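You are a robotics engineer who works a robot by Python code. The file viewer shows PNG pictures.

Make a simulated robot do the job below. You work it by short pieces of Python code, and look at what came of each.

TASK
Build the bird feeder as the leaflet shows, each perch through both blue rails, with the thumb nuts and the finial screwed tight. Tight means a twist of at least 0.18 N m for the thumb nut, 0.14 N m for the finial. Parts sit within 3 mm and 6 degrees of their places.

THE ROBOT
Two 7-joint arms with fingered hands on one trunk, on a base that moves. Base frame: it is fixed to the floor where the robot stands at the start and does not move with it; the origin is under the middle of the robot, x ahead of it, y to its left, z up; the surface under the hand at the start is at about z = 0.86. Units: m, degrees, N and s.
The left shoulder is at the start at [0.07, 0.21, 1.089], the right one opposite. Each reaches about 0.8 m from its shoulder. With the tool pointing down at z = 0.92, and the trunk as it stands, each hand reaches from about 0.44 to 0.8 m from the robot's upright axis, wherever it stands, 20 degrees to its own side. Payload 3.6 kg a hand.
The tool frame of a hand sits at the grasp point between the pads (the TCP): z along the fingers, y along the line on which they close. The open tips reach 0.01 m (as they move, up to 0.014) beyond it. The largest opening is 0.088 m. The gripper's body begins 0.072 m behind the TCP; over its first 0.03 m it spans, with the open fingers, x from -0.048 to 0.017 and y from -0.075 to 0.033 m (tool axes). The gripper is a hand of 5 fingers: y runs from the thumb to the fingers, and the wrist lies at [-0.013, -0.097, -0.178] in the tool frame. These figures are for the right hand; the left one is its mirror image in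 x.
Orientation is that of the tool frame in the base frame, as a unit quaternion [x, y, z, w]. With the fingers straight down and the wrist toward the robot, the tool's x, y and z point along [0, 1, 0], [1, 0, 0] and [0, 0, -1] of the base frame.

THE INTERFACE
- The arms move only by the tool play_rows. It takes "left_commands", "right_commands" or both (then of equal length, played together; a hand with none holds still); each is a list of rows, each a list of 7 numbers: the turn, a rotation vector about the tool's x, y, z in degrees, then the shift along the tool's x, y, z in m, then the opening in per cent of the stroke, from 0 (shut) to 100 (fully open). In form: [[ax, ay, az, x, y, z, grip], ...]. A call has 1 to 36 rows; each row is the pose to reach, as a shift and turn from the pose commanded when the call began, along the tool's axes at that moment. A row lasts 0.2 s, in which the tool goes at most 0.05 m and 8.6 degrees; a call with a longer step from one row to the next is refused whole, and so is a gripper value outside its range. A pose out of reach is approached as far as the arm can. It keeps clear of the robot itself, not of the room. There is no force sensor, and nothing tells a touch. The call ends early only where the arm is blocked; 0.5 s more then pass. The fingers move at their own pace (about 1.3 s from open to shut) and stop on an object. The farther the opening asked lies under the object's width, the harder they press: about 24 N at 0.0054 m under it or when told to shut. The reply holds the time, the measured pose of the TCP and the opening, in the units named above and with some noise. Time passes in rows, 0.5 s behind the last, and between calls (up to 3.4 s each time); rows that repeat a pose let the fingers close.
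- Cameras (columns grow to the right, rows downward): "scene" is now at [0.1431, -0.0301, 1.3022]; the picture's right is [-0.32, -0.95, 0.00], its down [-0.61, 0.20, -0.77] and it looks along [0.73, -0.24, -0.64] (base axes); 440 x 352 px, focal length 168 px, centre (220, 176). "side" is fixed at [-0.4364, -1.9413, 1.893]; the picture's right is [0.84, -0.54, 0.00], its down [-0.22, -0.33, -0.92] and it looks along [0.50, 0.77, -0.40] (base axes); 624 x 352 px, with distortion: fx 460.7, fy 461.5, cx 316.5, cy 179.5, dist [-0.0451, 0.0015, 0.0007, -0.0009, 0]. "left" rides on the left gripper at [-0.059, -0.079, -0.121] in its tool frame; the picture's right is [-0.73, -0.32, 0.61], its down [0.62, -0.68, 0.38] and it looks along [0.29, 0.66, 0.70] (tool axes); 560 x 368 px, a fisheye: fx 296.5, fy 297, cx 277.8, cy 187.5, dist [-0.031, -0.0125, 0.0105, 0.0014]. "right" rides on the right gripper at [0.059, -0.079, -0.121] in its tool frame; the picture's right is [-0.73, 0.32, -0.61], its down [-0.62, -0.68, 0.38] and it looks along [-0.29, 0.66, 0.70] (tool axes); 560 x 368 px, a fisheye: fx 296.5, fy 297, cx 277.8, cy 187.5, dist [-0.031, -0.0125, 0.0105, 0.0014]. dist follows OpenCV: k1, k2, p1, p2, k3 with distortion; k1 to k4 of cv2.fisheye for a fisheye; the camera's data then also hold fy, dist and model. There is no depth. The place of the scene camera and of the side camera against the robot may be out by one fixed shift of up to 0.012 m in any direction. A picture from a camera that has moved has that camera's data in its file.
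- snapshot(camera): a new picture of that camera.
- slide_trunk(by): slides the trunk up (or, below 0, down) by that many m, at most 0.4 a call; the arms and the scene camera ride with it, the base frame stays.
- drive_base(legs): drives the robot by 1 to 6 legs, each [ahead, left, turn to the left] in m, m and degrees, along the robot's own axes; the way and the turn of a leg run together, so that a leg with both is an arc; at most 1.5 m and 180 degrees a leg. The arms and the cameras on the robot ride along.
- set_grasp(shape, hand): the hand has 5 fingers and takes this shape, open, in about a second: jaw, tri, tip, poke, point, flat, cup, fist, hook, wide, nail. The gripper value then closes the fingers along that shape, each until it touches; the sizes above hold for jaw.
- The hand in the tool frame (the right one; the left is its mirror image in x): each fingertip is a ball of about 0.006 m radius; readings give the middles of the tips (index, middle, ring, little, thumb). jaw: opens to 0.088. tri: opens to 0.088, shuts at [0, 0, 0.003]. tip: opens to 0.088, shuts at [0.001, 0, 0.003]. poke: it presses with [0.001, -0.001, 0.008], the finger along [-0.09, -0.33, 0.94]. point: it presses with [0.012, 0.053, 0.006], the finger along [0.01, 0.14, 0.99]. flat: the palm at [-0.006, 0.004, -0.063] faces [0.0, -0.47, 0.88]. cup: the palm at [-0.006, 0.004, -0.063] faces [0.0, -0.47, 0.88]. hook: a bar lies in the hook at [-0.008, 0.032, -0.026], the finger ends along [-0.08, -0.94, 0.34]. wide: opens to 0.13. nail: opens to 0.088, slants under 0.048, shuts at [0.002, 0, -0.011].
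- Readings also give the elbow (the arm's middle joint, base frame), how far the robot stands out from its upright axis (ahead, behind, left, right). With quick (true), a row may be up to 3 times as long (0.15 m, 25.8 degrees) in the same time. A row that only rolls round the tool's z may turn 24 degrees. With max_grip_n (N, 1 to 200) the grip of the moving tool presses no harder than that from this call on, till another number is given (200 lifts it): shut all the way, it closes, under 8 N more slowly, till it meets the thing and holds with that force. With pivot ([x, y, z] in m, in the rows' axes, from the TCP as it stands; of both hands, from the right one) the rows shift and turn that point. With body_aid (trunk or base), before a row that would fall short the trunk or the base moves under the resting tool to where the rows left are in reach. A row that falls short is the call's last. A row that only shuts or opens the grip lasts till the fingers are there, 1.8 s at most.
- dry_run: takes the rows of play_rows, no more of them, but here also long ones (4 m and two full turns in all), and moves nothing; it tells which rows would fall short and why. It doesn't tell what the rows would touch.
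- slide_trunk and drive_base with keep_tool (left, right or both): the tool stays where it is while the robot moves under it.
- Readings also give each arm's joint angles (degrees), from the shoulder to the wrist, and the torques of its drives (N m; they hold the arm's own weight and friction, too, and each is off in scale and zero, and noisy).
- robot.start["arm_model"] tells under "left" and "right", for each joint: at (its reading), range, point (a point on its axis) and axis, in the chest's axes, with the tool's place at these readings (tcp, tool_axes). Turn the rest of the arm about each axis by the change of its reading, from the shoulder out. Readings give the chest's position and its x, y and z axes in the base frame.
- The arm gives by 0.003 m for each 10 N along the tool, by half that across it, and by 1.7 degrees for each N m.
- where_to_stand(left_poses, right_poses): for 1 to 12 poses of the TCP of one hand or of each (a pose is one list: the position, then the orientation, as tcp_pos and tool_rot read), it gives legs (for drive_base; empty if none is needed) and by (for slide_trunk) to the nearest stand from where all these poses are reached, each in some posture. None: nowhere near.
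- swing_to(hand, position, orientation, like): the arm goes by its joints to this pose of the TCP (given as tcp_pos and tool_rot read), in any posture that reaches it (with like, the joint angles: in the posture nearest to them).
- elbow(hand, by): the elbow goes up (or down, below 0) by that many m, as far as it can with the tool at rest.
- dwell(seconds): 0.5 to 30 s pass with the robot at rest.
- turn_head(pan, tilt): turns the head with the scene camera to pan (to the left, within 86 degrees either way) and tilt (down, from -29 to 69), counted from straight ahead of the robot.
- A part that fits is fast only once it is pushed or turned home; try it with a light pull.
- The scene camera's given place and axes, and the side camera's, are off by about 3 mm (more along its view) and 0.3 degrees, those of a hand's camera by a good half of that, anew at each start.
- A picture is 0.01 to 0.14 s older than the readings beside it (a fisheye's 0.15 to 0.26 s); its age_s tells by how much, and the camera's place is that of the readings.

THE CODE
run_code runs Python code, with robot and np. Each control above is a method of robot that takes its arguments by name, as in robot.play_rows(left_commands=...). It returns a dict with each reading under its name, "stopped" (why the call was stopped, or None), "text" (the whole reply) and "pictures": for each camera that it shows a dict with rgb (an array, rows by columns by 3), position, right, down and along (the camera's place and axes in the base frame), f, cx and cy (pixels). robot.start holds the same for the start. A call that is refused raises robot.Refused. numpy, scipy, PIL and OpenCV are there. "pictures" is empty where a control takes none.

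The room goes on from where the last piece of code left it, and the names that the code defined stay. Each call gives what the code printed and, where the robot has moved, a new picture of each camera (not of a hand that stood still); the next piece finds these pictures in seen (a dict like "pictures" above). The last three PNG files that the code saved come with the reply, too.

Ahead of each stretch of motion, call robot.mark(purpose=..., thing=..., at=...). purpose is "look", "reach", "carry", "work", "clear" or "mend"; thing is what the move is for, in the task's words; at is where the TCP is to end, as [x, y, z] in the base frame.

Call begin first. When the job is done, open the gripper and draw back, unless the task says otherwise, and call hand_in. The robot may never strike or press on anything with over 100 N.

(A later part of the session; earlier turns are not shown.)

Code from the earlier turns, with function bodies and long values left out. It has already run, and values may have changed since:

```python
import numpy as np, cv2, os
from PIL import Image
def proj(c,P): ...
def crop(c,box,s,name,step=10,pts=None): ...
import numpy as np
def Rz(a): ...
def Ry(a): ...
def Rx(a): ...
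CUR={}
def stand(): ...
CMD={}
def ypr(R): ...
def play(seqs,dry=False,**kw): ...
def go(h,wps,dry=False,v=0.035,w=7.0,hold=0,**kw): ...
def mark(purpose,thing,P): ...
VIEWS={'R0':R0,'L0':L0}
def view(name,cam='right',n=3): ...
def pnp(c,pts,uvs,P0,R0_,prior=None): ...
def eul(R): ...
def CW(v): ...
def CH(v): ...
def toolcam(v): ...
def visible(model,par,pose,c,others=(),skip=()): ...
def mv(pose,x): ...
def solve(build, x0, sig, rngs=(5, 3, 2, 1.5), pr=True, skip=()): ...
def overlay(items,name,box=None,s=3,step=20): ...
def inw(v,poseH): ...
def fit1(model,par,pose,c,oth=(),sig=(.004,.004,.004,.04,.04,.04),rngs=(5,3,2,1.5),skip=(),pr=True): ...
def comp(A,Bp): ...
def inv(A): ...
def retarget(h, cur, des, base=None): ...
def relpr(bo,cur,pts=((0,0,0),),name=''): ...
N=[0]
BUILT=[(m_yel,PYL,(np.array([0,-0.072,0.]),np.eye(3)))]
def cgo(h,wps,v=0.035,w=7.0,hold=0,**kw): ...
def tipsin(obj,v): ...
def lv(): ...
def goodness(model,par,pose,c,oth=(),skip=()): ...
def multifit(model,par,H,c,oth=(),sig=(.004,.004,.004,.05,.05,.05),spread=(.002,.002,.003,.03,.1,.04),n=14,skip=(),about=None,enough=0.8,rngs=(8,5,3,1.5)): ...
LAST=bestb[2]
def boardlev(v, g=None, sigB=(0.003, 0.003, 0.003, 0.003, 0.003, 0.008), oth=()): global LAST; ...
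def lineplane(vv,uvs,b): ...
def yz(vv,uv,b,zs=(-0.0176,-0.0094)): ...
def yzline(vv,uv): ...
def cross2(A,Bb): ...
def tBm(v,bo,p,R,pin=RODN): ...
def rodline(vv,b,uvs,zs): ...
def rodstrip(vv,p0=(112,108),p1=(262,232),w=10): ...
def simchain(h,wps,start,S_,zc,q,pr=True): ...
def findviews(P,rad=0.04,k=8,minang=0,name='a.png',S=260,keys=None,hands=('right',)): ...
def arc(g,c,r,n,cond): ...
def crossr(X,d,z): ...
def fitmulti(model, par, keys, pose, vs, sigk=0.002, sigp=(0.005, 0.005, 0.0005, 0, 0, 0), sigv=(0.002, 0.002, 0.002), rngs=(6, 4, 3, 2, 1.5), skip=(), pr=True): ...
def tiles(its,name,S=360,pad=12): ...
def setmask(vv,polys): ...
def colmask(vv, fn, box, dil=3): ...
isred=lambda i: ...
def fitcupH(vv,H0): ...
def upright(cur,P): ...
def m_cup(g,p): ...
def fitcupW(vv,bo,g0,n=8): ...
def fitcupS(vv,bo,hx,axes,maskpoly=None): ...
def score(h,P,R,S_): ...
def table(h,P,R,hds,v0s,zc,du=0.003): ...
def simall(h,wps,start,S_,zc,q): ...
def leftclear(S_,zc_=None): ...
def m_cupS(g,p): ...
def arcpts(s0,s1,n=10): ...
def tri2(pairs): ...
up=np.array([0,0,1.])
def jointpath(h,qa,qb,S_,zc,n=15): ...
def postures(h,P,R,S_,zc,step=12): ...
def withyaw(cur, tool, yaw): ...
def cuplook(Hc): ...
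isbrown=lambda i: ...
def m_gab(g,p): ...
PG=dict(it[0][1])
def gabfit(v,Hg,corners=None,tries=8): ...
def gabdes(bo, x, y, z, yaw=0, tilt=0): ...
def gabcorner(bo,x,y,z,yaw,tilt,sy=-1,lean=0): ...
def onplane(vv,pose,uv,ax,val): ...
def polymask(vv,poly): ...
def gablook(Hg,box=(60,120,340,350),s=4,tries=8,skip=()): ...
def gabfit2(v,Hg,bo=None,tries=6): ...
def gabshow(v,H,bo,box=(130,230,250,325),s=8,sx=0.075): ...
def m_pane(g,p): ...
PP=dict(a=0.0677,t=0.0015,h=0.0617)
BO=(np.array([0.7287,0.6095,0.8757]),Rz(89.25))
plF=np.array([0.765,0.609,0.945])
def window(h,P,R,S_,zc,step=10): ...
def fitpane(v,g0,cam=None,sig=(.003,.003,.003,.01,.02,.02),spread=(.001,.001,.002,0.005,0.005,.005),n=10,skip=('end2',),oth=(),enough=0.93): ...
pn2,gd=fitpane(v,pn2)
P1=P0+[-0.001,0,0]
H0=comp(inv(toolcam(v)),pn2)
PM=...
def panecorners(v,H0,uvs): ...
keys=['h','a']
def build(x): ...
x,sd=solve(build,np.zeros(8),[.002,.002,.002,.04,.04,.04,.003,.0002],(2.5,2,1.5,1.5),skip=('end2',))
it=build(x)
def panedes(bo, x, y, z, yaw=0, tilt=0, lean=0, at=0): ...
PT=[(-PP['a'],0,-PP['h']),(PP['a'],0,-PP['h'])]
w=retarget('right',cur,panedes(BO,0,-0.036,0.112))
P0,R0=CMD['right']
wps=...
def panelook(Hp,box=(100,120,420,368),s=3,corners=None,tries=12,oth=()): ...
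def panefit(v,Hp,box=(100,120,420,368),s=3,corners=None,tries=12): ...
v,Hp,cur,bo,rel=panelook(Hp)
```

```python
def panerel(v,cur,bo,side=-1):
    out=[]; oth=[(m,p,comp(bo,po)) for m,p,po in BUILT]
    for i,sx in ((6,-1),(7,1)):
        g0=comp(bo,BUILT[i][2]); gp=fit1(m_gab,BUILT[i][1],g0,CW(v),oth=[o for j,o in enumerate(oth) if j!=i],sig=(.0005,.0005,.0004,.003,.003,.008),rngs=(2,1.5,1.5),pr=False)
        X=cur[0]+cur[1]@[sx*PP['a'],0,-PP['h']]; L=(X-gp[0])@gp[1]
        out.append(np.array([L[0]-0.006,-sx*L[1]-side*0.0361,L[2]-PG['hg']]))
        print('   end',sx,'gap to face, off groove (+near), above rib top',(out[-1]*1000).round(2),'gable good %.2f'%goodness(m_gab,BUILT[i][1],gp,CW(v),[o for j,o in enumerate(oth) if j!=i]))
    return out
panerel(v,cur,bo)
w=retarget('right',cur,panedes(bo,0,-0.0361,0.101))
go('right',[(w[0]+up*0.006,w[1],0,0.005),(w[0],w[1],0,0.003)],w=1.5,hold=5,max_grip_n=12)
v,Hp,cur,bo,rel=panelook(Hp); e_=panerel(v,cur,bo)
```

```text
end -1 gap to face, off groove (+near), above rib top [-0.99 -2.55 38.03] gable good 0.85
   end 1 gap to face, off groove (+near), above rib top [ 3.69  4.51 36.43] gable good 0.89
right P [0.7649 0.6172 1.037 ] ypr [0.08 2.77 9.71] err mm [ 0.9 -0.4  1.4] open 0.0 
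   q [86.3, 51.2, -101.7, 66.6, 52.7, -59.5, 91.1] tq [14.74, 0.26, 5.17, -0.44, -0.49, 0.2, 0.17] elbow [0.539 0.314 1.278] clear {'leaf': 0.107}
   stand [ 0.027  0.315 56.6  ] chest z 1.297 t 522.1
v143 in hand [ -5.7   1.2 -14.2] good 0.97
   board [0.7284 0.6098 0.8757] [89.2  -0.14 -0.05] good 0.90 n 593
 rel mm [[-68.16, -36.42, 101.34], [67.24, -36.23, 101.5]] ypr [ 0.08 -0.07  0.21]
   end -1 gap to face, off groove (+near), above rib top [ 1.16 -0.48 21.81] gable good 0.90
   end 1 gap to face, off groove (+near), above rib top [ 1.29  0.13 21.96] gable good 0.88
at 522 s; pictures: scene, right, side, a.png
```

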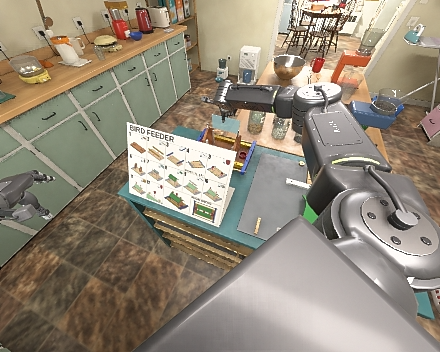

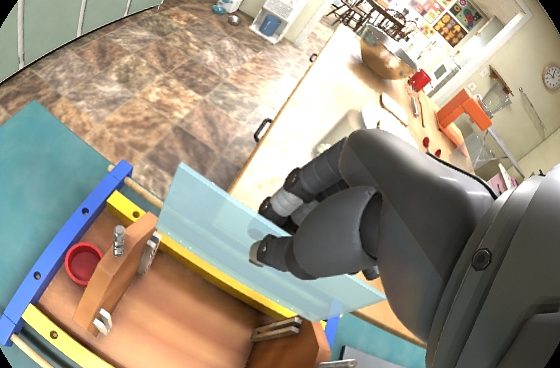

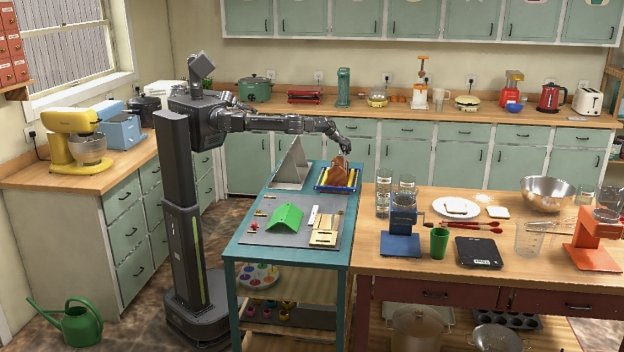

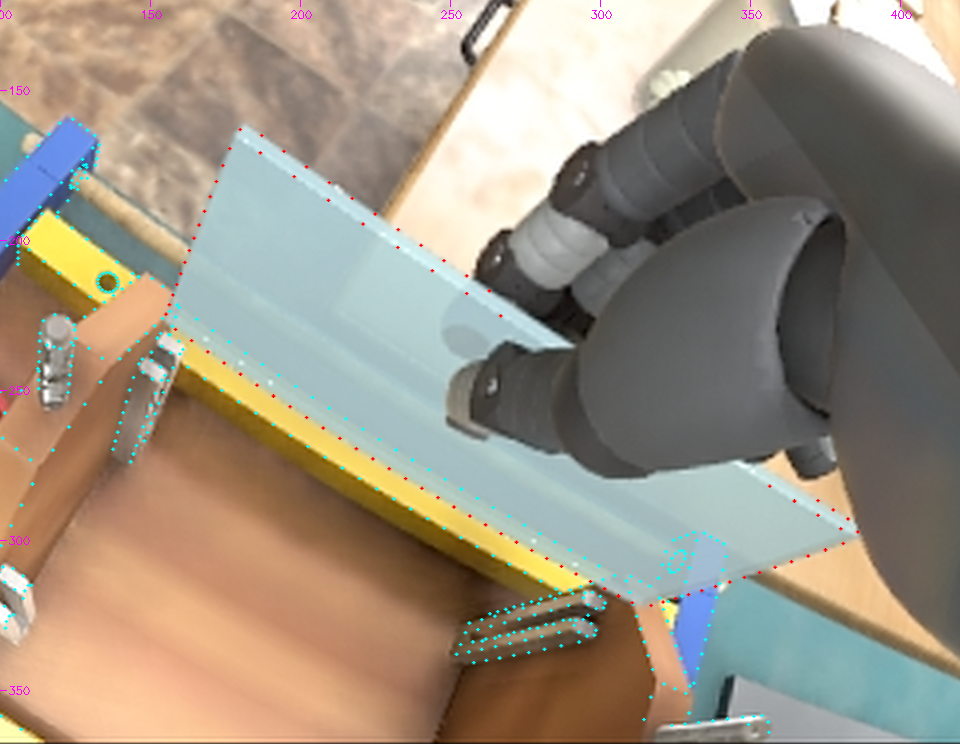

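```python
P0,R0=CMD['right']
go('right',[(P0+[-0.0002,0,-0.0195],R0,0,0.004)],hold=4,max_grip_n=12)
v,Hp,cur,bo,rel=panelook(Hp); e_=panerel(v,cur,bo)
def panezoom(v,name='b.png'):
    a=crop(VIEWS[v],(135,200,185,250),11,None,200); b=crop(VIEWS[v],(285,295,335,345),11,None,200)
    Image.fromarray((255*(np.concatenate([a,b],1)/255.)**0.8).astype(np.uint8)).save(name)
panezoom(v)
```

```text
right P [0.7644 0.6168 1.0162] ypr [0.08 2.77 9.71] err mm [ 0.6 -0.8  0.1] open 0.0 
   q [85.6, 50.1, -104.5, 65.0, 52.9, -56.8, 93.0] tq [14.92, 0.47, 4.72, -0.9, -0.42, 0.17, 0.16] elbow [0.54  0.318 1.272] clear {'leaf': 0.099}
   stand [ 0.027  0.315 56.6  ] chest z 1.2972 t 524.4
v144 in hand [ -5.5   1.  -14.2] good 0.94
   board [0.7291 0.6113 0.8747] [89.25 -0.17 -0.12] good 0.87 n 585
 rel mm [[-67.47, -35.33, 81.23], [67.92, -36.8, 81.98]] ypr [-0.62 -0.32  0.26]
   end -1 gap to face, off groove (+near), above rib top [1.89 0.56 1.62] gable good 0.88
   end 1 gap to face, off groove (+near), above rib top [ 0.6  -0.49  2.52] gable good 0.81
at 524 s; pictures: scene, right, side, a.png, b.png
```

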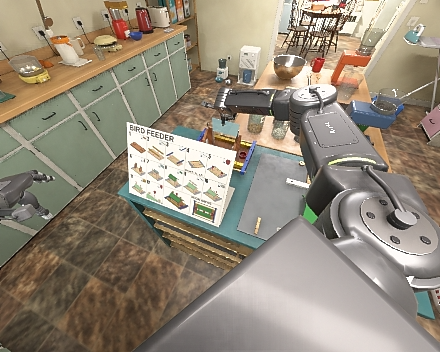

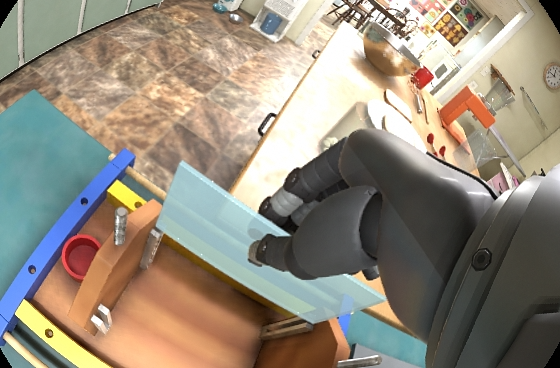

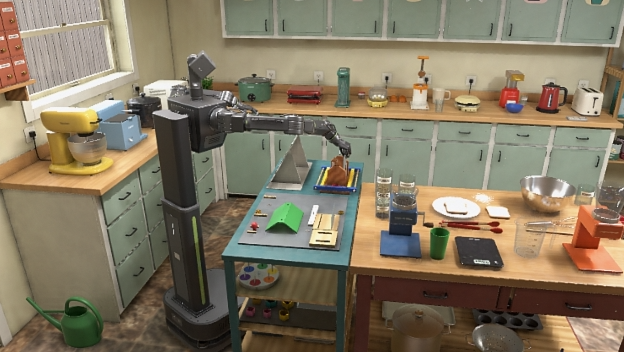

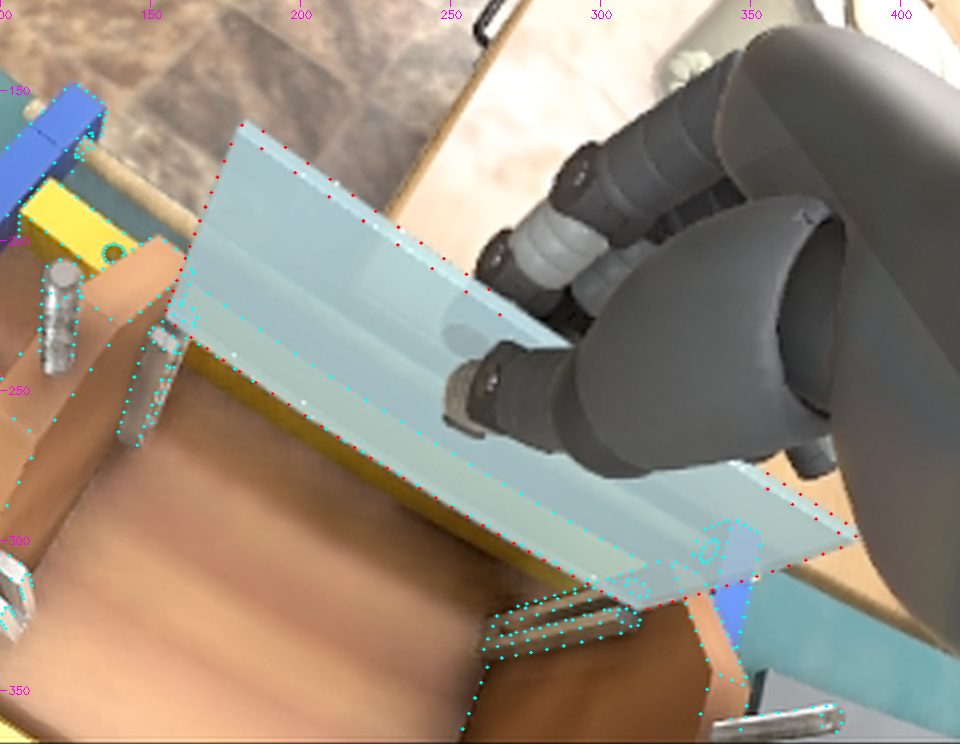

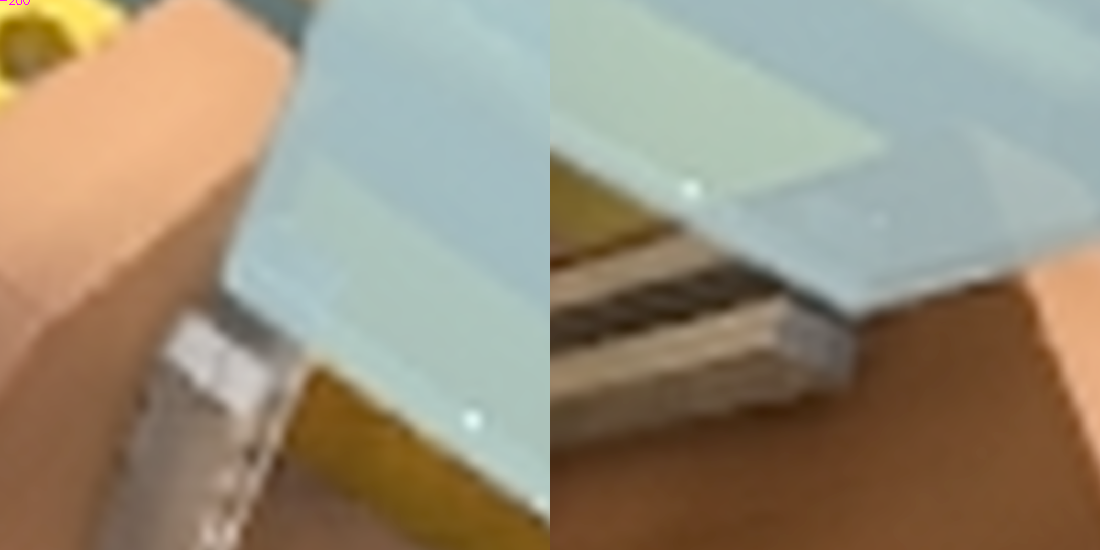

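```python
import inspect
print(v, PP, PG)
print('cur',cur[0],ypr(cur[1]))
print('bo',bo[0],ypr(bo[1]))
print(relpr.__doc__, e_)
rel_=comp(inv(bo),cur); print(rel_[0]*1000, eul(rel_[1]))
print(CMD['right'][0], ypr(CMD['right'][1]))
view(v,'right',4)
crop(VIEWS[v],(0,0,560,368),2,'a.png',50)
panezoom(v)
```

```text
v144 {'a': 0.0677, 't': 0.0015, 'h': 0.072} {'t': np.float64(0.005985483372436297), 'w': 0.05, 'hs': 0.0858, 'h': 0.116, 'f': np.float64(0.01328508119460858), 'r': 0.003, 'ht': 0.149, 'tl': 0.03, 'td': 0.0155, 'gy': 0.0361, 'gw': 0.0024, 'gt': 0.0039, 'gd': 0.0069, 'hg': 0.0808, 'ten': 0, 'grv': 1}
cur [0.76518934 0.61022098 1.02837731] [178.62817953   0.14618769 179.50658476]
bo [0.72912884 0.61133561 0.87470197] [179.25005518  -0.11847253 179.82566574]
None [array([0.00188554, 0.00055552, 0.00162048]), array([ 0.00059689, -0.00049266,  0.00251819])]
[ -0.17519223 -36.38968555 153.60167002] [-0.62414007 -0.31780021  0.26276391]
[0.76385415 0.61761588 1.01613622] [0.01626936 2.51862017 9.41590451]
at 524 s; pictures: a.png, b.png
```

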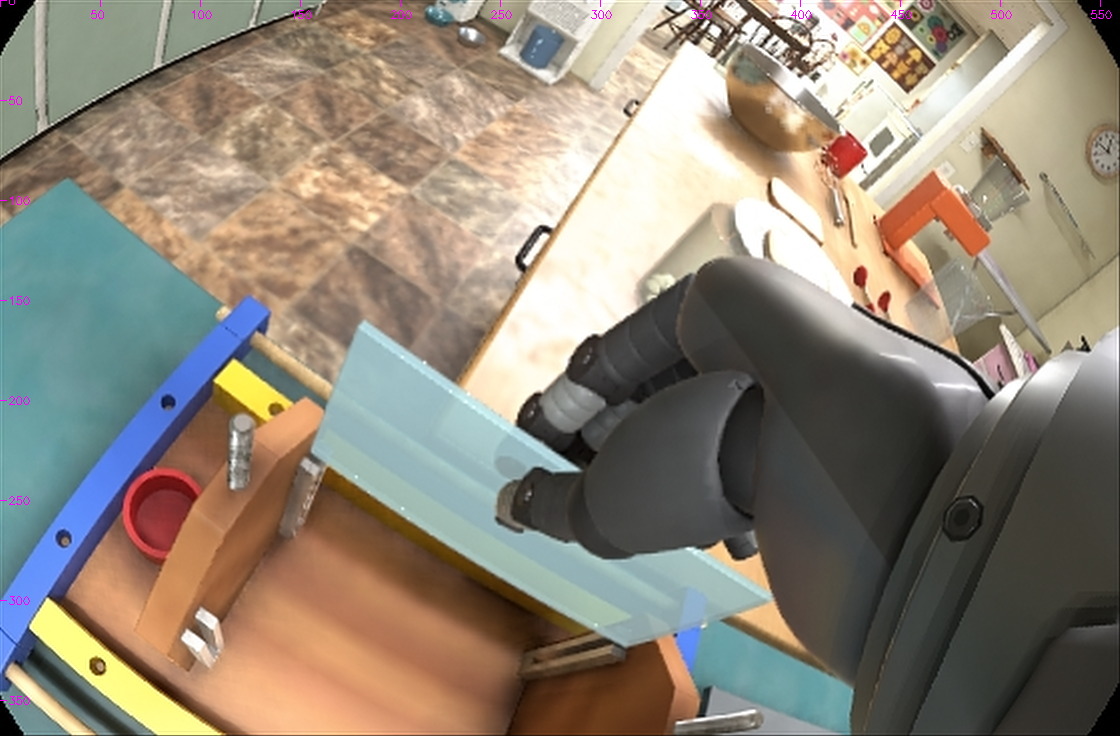

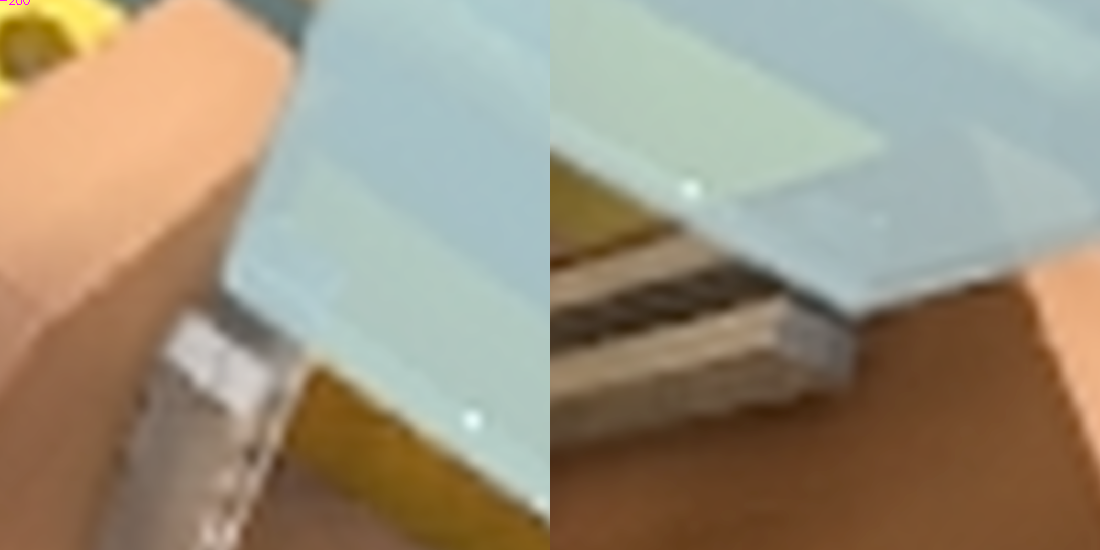

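```python
import subprocess,re,glob
src={f:open(f).read() for f in sorted(glob.glob('/workdir/lib*.py'),key=lambda s:int(re.findall(r'\d+',s)[-1]))}
def showdef(name):
    last=None
    for f,s in src.items():
        for m in re.finditer(r'^def '+name+r'\(.*?(?=^\S|\Z)',s,re.S|re.M): pass
        ms=list(re.finditer(r'^def '+name+r'\([^\n]*\n(?:[ \t]+[^\n]*\n|\n)*',s,re.M))
        if ms: last=(f,ms[-1].group(0))
    print(last[1] if last else name+' not found')
for n in ['retarget','go','cgo','path','play','mark','check','pc','note','rep','lv','view']:
    showdef(n)
```

```text
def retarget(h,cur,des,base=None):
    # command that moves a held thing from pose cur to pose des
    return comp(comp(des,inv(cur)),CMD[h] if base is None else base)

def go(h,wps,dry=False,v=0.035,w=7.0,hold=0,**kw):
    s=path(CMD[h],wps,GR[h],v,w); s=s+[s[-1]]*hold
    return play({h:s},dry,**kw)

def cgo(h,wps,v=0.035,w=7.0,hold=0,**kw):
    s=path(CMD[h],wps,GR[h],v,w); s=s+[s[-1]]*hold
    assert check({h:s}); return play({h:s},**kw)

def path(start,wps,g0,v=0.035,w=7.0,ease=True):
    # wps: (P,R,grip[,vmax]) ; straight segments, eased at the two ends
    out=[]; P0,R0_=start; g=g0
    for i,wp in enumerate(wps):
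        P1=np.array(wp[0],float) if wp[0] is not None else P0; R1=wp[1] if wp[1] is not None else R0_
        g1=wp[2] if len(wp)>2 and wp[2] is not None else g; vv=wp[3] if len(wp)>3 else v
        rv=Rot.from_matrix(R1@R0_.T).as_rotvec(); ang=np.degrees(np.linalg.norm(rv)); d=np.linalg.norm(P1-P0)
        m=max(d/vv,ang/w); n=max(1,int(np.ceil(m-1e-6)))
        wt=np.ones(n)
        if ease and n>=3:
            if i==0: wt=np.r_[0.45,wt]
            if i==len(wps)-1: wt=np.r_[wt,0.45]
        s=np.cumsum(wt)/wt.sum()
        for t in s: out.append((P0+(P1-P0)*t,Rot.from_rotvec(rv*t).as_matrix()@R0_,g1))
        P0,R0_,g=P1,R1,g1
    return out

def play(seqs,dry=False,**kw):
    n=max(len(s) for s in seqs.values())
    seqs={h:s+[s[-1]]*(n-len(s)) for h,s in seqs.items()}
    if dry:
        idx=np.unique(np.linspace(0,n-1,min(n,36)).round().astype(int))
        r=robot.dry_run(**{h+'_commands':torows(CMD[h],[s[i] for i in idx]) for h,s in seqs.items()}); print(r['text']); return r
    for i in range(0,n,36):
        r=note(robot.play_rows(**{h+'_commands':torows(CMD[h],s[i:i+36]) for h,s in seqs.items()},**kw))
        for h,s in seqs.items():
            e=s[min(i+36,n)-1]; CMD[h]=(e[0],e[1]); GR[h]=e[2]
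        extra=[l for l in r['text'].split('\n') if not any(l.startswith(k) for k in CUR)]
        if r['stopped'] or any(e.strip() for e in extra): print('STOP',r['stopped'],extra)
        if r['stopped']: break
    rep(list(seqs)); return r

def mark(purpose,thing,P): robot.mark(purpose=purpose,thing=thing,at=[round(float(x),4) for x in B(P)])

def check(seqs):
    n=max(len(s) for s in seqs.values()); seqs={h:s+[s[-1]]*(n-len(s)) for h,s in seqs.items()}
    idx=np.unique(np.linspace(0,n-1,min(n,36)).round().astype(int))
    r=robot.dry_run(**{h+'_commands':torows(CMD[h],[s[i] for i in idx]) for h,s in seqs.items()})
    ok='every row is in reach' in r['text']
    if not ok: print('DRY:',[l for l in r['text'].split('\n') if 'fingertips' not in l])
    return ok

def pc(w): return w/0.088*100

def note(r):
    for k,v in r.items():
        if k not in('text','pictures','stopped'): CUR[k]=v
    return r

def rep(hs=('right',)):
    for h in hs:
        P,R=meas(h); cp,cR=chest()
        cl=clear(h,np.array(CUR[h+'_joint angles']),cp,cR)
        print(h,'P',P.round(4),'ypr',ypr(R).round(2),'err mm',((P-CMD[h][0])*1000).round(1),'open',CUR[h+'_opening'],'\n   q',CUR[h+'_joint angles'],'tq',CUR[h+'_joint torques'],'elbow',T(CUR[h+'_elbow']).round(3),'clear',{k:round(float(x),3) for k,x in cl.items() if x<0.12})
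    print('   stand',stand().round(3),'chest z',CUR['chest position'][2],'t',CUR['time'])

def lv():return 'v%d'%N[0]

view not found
at 524 s; pictures: none, as the robot has not moved
```

```python
rel_=comp(inv(bo),cur)
def shifted(bo,cur,d=(0,0,0),yaw=0,tilt=0,lean=0,pivot=(0,0,0)):
    rel=comp(inv(bo),cur); R=Rz(yaw)@Ry(tilt)@Rx(lean); pv=rel[0]+rel[1]@np.array(pivot,float)
    return comp(bo,(pv+np.array(d)+R@(rel[0]-pv),R@rel[1]))
d1=shifted(bo,cur,(-0.0006,0,0),0.45,0,0,(0,0,-0.072)); d2=shifted(bo,cur,(-0.0006,0,-0.0065),0.45,0,0,(0,0,-0.072))
t1=retarget('right',cur,d1); t2=retarget('right',cur,d2)
print(t1[0],ypr(t1[1]),t2[0])
mark('carry','first pane',t2[0]-[0,0,0.065])
r=go('right',[(t1[0],t1[1],0,0.001),(t2[0],t2[1],0,0.002)],hold=3)
```

```text
[0.76379174 0.61700754 1.01613425] [0.46630829 2.51997308 9.41494956] [0.76380544 0.61702714 1.0096343 ]
right P [0.7651 0.6158 1.01  ] ypr [0.17 2.93 9.76] err mm [ 1.3 -1.2  0.4] open 0.0 
   q [84.7, 50.0, -104.5, 64.6, 52.5, -56.0, 93.5] tq [13.77, 0.56, 4.64, -0.8, -0.35, 0.18, 0.04] elbow [0.54  0.318 1.27 ] clear {'leaf': 0.096}
   stand [ 0.027  0.315 56.6  ] chest z 1.2972 t 526.9
at 527 s; pictures: scene, right, side
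```

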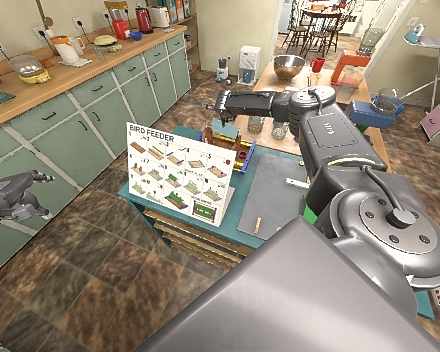

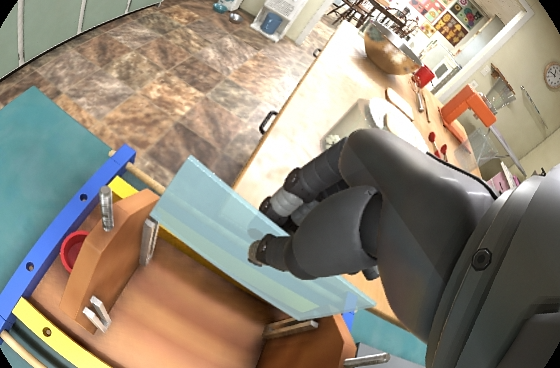

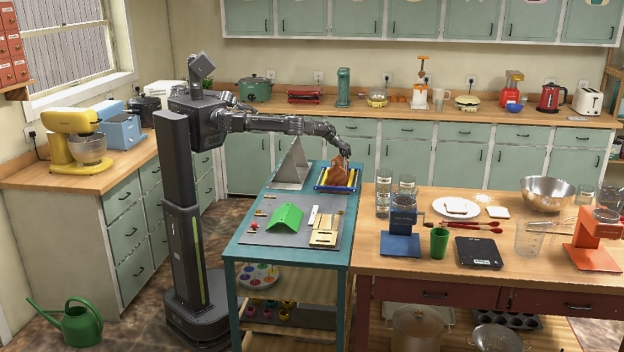

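```python
v,Hp,cur,bo,rel=panelook(Hp); e_=panerel(v,cur,bo); panezoom(v)
```

```text
v145 in hand [ -7.9  -0.9 -11.7] good 0.76
   board [0.7282 0.6094 0.8752] [89.44 -0.16 -0.01] good 0.74 n 599
 rel mm [[-60.24, -36.4, 63.82], [73.94, -37.67, 81.97]] ypr [-0.54 -7.7  -2.23]
   end -1 gap to face, off groove (+near), above rib top [  9.11  -0.76 -15.83] gable good 0.89
   end 1 gap to face, off groove (+near), above rib top [-4.87 -1.08  2.33] gable good 0.44
at 527 s; pictures: a.png, b.png
```

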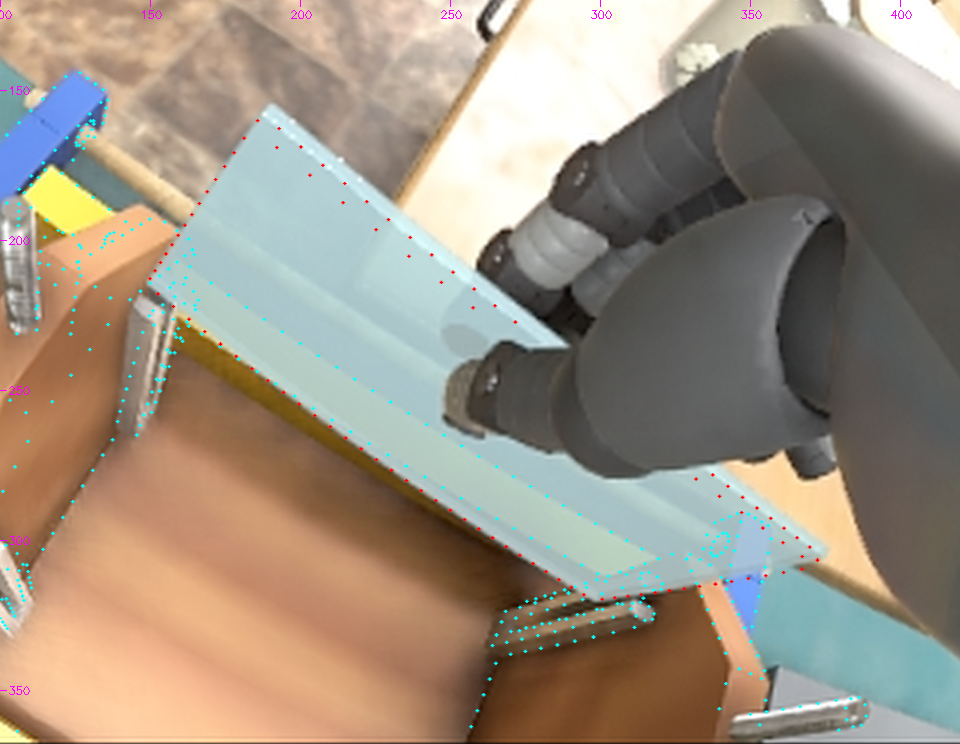

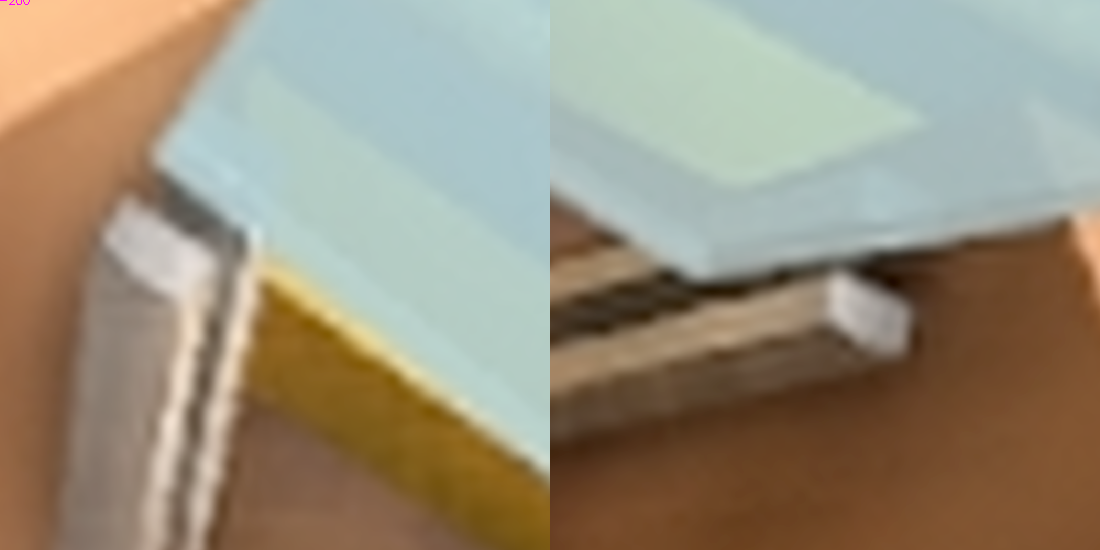

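```python
a=crop(VIEWS[v],(90,140,230,280),7,'a.png',10); b=crop(VIEWS[v],(270,250,410,368),7,'b.png',10)
a=crop(VIEWS['v144'],(90,140,230,280),7,'c.png',10)
print(PM)
```

```text
[(246, 262), (246, 243), (256, 236), (262, 231), (276, 226), (262, 215), (256, 208), (262, 195), (300, 150), (345, 122), (560, 120), (560, 368), (420, 368), (420, 346), (398, 326), (388, 300), (378, 283), (364, 283), (358, 276), (338, 277), (312, 281), (295, 279), (280, 273), (260, 269)]
at 527 s; pictures: a.png, b.png, c.png
```

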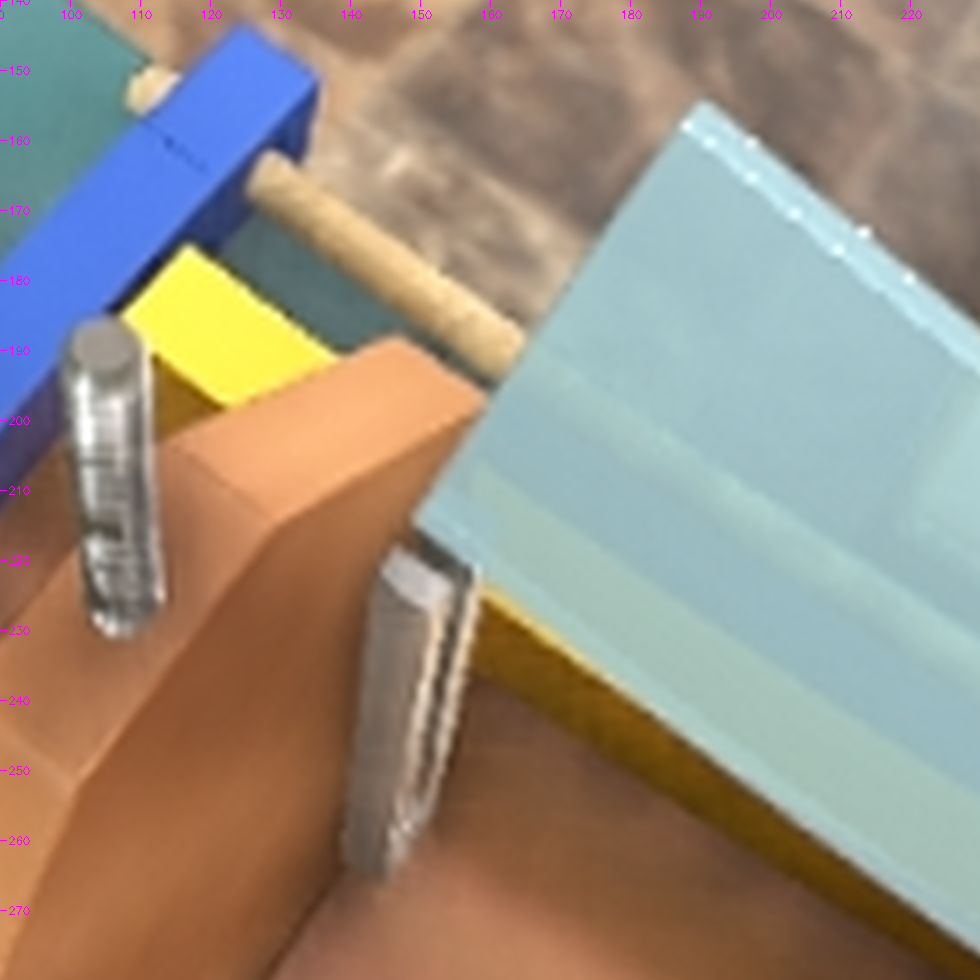

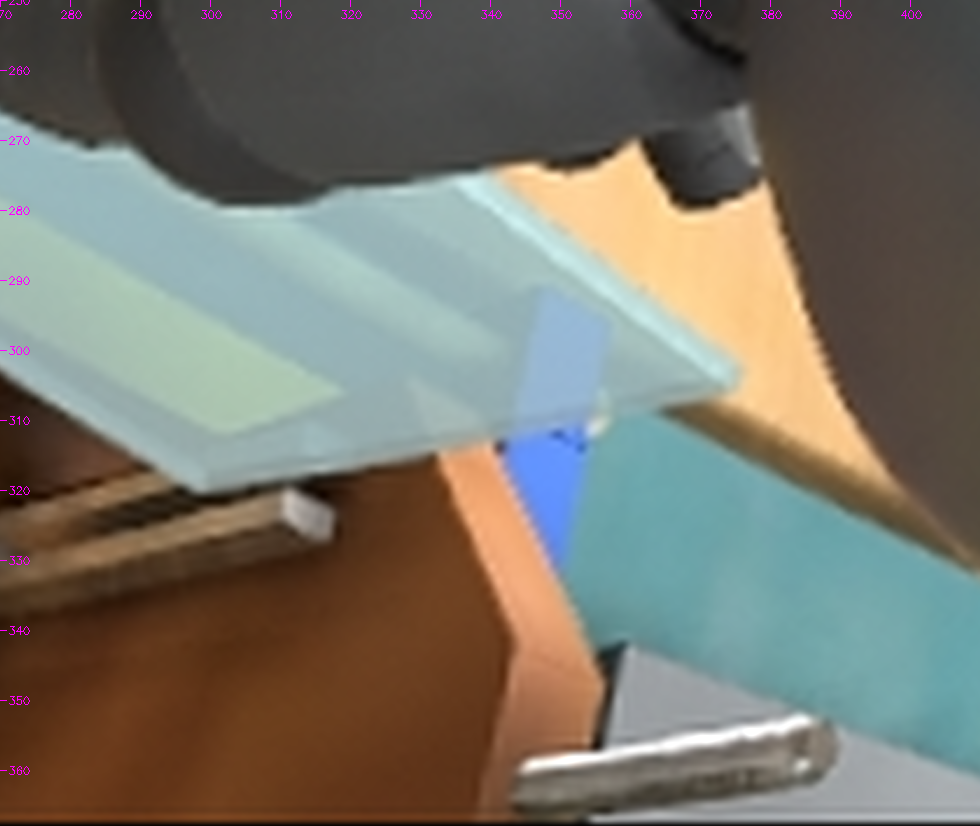

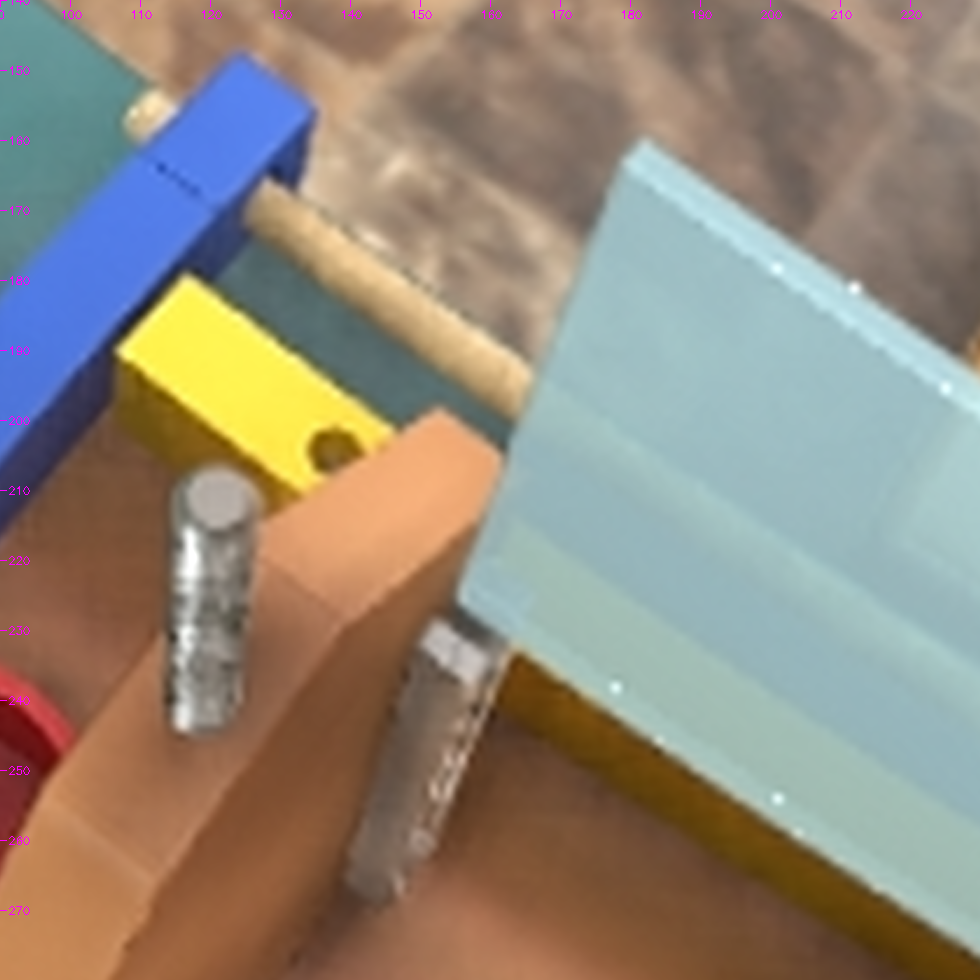

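```python
H=panecorners(v,Hp,[(190.3,154.0),(148.8,214.5),(298.5,320.7),(375,305.5)])
print(H[0]*1000)
cur=inw(v,H); relpr(bo,cur,PT)
v,Hp,cur,bo,rel=panefit(v,H,tries=4)
oth=[(m,p,comp(bo,po)) for m,p,po in BUILT]
GP={}
for i in (6,7):
    g0=comp(bo,BUILT[i][2])
    best=None
    for lean in (-5,-3,0,3,5):
        r0=BUILT[i][2]; gi=comp(bo,(r0[0],Ry(lean)@r0[1]))
        gp=fit1(m_gab,BUILT[i][1],gi,CW(v),oth=[o for j,o in enumerate(oth) if j!=i],sig=(.001,.001,.001,.05,.05,.02),rngs=(4,3,2,1.5,1.5),pr=False)
        gd=goodness(m_gab,BUILT[i][1],gp,CW(v),[o for j,o in enumerate(oth) if j!=i])
        if best is None or gd>best[0]: best=(gd,gp)
    GP[i]=best[1]; rr=comp(inv(bo),best[1]); print(i,best[0],(rr[0]*1000).round(1),eul(rr[1]@BUILT[i][2][1].T).round(2), 'nominal',BUILT[i][2][0]*1000)
```

```text
[[-0.0, 0.3], [-0.1, -0.4], [0.1, 0.4], [-0.0, -0.3]]
[ -7.79452848  -0.03392668 -13.73014991]
 rel mm [[-60.38, -35.09, 65.76], [73.77, -37.02, 84.01]] ypr [-0.83 -7.75 -0.79]
v145 in hand [ -7.9   0.7 -13.6] good 0.97
   board [0.7282 0.6094 0.8752] [89.44 -0.16 -0.01] good 0.74 n 599
 rel mm [[-60.41, -35.52, 65.65], [73.75, -36.76, 83.89]] ypr [-0.53 -7.74 -0.34]
6 0.9047619047619048 [-75.    0.6  -1.4] [ 0.26 -0.48  0.19] nominal [-75.    0.   -1.3]
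7 0.8701923076923077 [75.4 -0.2 -0.9] [-0.1   3.37  0.09] nominal [75.   0.  -1.3]
at 527 s; pictures: a.png
```

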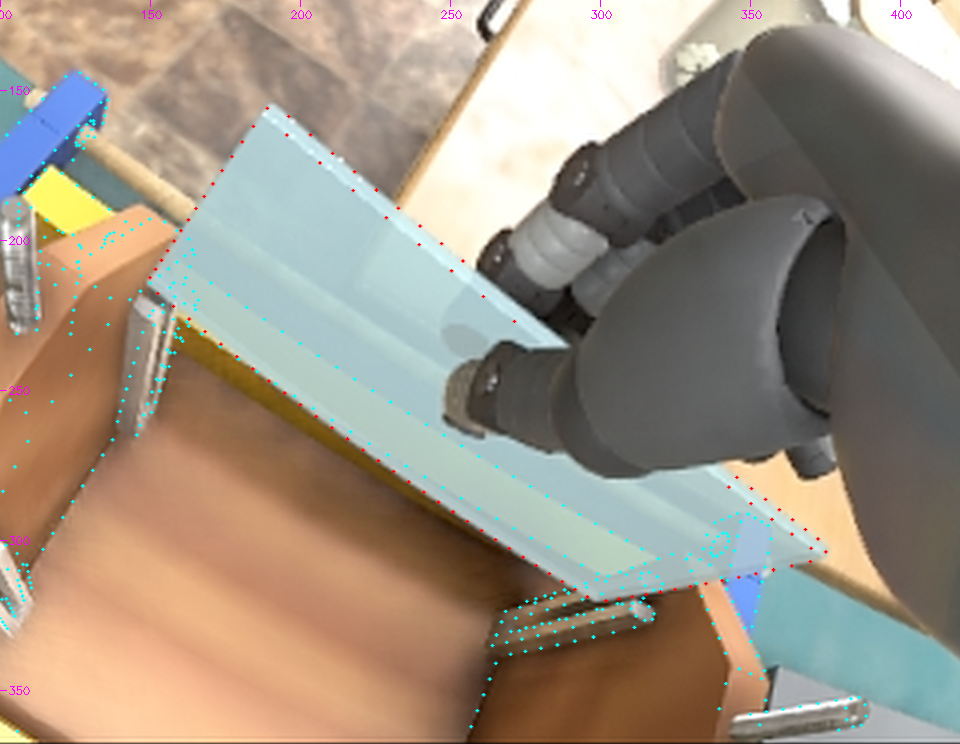

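```python
PP['a']=0.0683; PP['h']=0.0726
cam0=CH(v)
Hs=(cam0['position']+(Hp[0]-cam0['position'])*1.009,Hp[1]) if isinstance(cam0,dict) else None
print(type(cam0))
if Hs is None: Hs=(cam0[0]+(Hp[0]-cam0[0])*1.009,Hp[1])
v,Hp,cur,bo,rel=panefit(v,Hs,tries=4)
rel_=comp(inv(bo),cur); c1=rel_[0]+rel_[1]@[PP['a'],0,-PP['h']]; print('corner',c1*1000, eul(rel_[1]))
d1=panedes(bo,c1[0]-0.0005,c1[1]+0.0006,c1[2]+0.001,0,1.0,0,at=1)
d2=panedes(bo,0.0682,-0.0359,0.0825,0,1.0,0,at=1)
t1=retarget('right',cur,d1); t2=retarget('right',cur,d2)
for t in (CMD['right'],t1,t2): print(t[0].round(4),ypr(t[1]).round(2))
for d in (d1,d2):
    rr=comp(inv(bo),d); print([( (rr[0]+rr[1]@[s*PP['a'],0,-PP['h']])*1000).round(1) for s in (-1,1)])
```

```text
<class 'dict'>
v145 in hand [ -8.5   1.4 -12.6] good 0.97
   board [0.7282 0.6094 0.8752] [89.44 -0.16 -0.01] good 0.74 n 599
 rel mm [[-60.83, -36.25, 64.62], [73.33, -37.51, 82.86]] ypr [-0.54 -7.74 -0.31]
corner [ 74.00506251 -37.5201146   82.34515101] [-0.53858491 -7.73943862 -0.3067024 ]
[0.7638 0.617  1.0096] [0.47 2.52 9.41]
[0.7642 0.6251 1.02  ] [1.36 1.95 0.68]
[0.7632 0.6199 1.0192] [1.36 1.95 0.68]
[array([-63.1, -36.9,  85.7]), array([ 73.5, -36.9,  83.3])]
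[array([-68.4, -35.9,  84.9]), array([ 68.2, -35.9,  82.5])]
at 527 s; pictures: a.png
```

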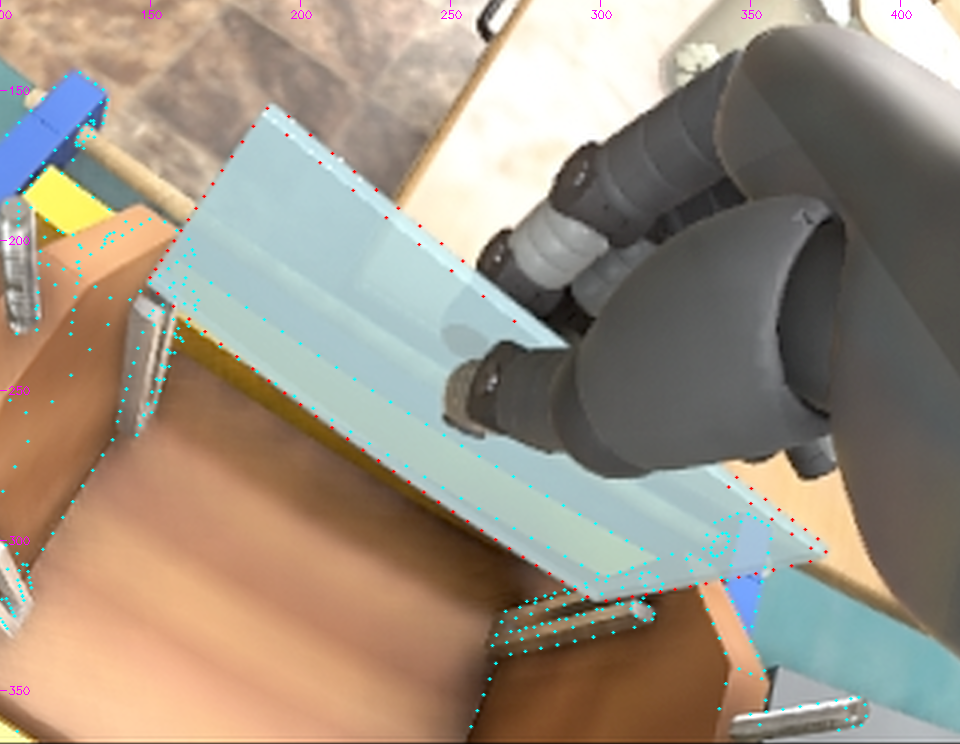

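```python
d1=panedes(bo,c1[0]-0.0005,c1[1]+0.0006,c1[2]+0.001,-0.2,1.0,0,at=1)
d2=panedes(bo,0.0683,-0.0360,0.0822,-0.2,1.0,0,at=1)
t1=retarget('right',cur,d1); t2=retarget('right',cur,d2)
mark('mend','first pane',t2[0])
r=cgo('right',[(t1[0],t1[1],0,0.004),(t2[0],t2[1],0,0.0025)],w=2.5,hold=3)
```

```text
right P [0.7634 0.6177 1.0178] ypr [1.24 2.03 0.83] err mm [ 0.4 -2.3 -1.1] open 0.0 
   q [86.1, 44.7, -104.8, 57.9, 56.4, -62.8, 84.0] tq [15.65, -0.32, 4.32, -1.09, -0.5, 0.14, 0.16] elbow [0.531 0.341 1.27 ] clear {'leaf': 0.098}
   stand [ 0.027  0.315 56.6  ] chest z 1.2972 t 529.6
at 530 s; pictures: scene, right, side
```

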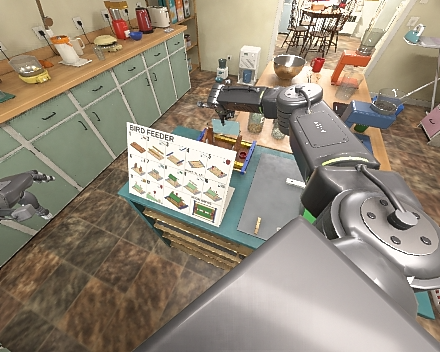

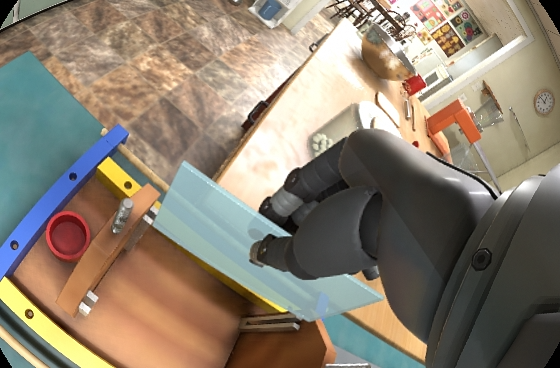

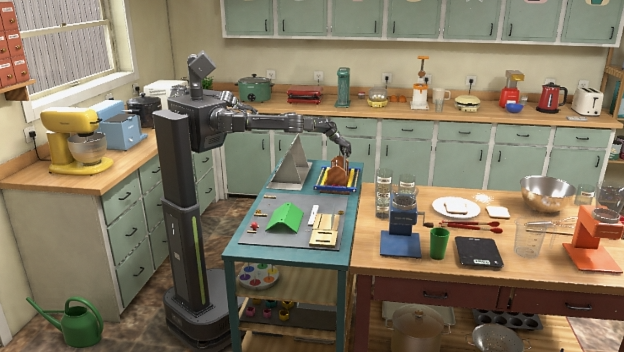

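```python
def gabfit(v,bo,i,leans=(0,)):
    oth=[(m,p,comp(bo,po)) for m,p,po in BUILT]; o_=[o for j,o in enumerate(oth) if j!=i]; best=None; r0=BUILT[i][2]
    for lean in leans:
        gi=comp(bo,(r0[0],Ry(lean)@r0[1]))
        gp=fit1(m_gab,BUILT[i][1],gi,CW(v),oth=o_,sig=(.0006,.0006,.0004,.02,.02,.01),rngs=(3,2,1.5,1.5),pr=False)
        gd=goodness(m_gab,BUILT[i][1],gp,CW(v),o_)
        if best is None or gd>best[0]: best=(gd,gp)
    return best
def panerel(v,cur,bo,side=-1,leans=(0,-2,2)):
    out=[]
    for i,sx in ((6,-1),(7,1)):
        gd,gp=gabfit(v,bo,i,leans); rr=comp(inv(bo),gp)
        X=cur[0]+cur[1]@[sx*PP['a'],0,-PP['h']]; L=(X-gp[0])@gp[1]
        out.append(np.array([L[0]-0.006,-sx*L[1]-side*0.0361,L[2]-PG['hg']]))
        print('   end',sx,'gap, off groove(+near), above rib',(out[-1]*1000).round(2),'good %.2f'%gd,'gable',(rr[0]*1000).round(1),eul(rr[1]@BUILT[i][2][1].T).round(2))
    return out
v,Hp,cur,bo,rel=panelook(Hp); e_=panerel(v,cur,bo)
def panezoom(v,cur=None,name='b.png'):
    cur=cur or globals()['cur']; ims=[]
    for sx in (1,-1):
        uv=proj(CW(v),cur[0]+cur[1]@[sx*PP['a'],0,-PP['h']]); uv=np.ravel(uv); x,y=int(uv[0]),int(min(uv[1],342))
        ims.append(crop(VIEWS[v],(x-25,y-25,x+25,y+25),11,None,200))
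    Image.fromarray((255*(np.concatenate(ims,1)/255.)**0.8).astype(np.uint8)).save(name)
panezoom(v)
```

```text
v146 in hand [ -7.9  -0.9 -15.9] good 0.70
   board [0.7295 0.6102 0.8756] [89.39 -0.1  -0.04] good 0.78 n 561
 rel mm [[-68.3, -38.44, 86.42], [66.76, -29.1, 84.28]] ypr [3.95 0.91 0.11]
   end -1 gap, off groove(+near), above rib [ 5.69 -3.19  5.91] good 0.88 gable [-75.4   1.1  -1.3] [-0.48 -3.19  0.16]
   end 1 gap, off groove(+near), above rib [1.78 6.93 4.02] good 0.80 gable [75.  -0.1 -1.2] [-0.06  0.13 -0.14]
at 530 s; pictures: a.png, b.png
```

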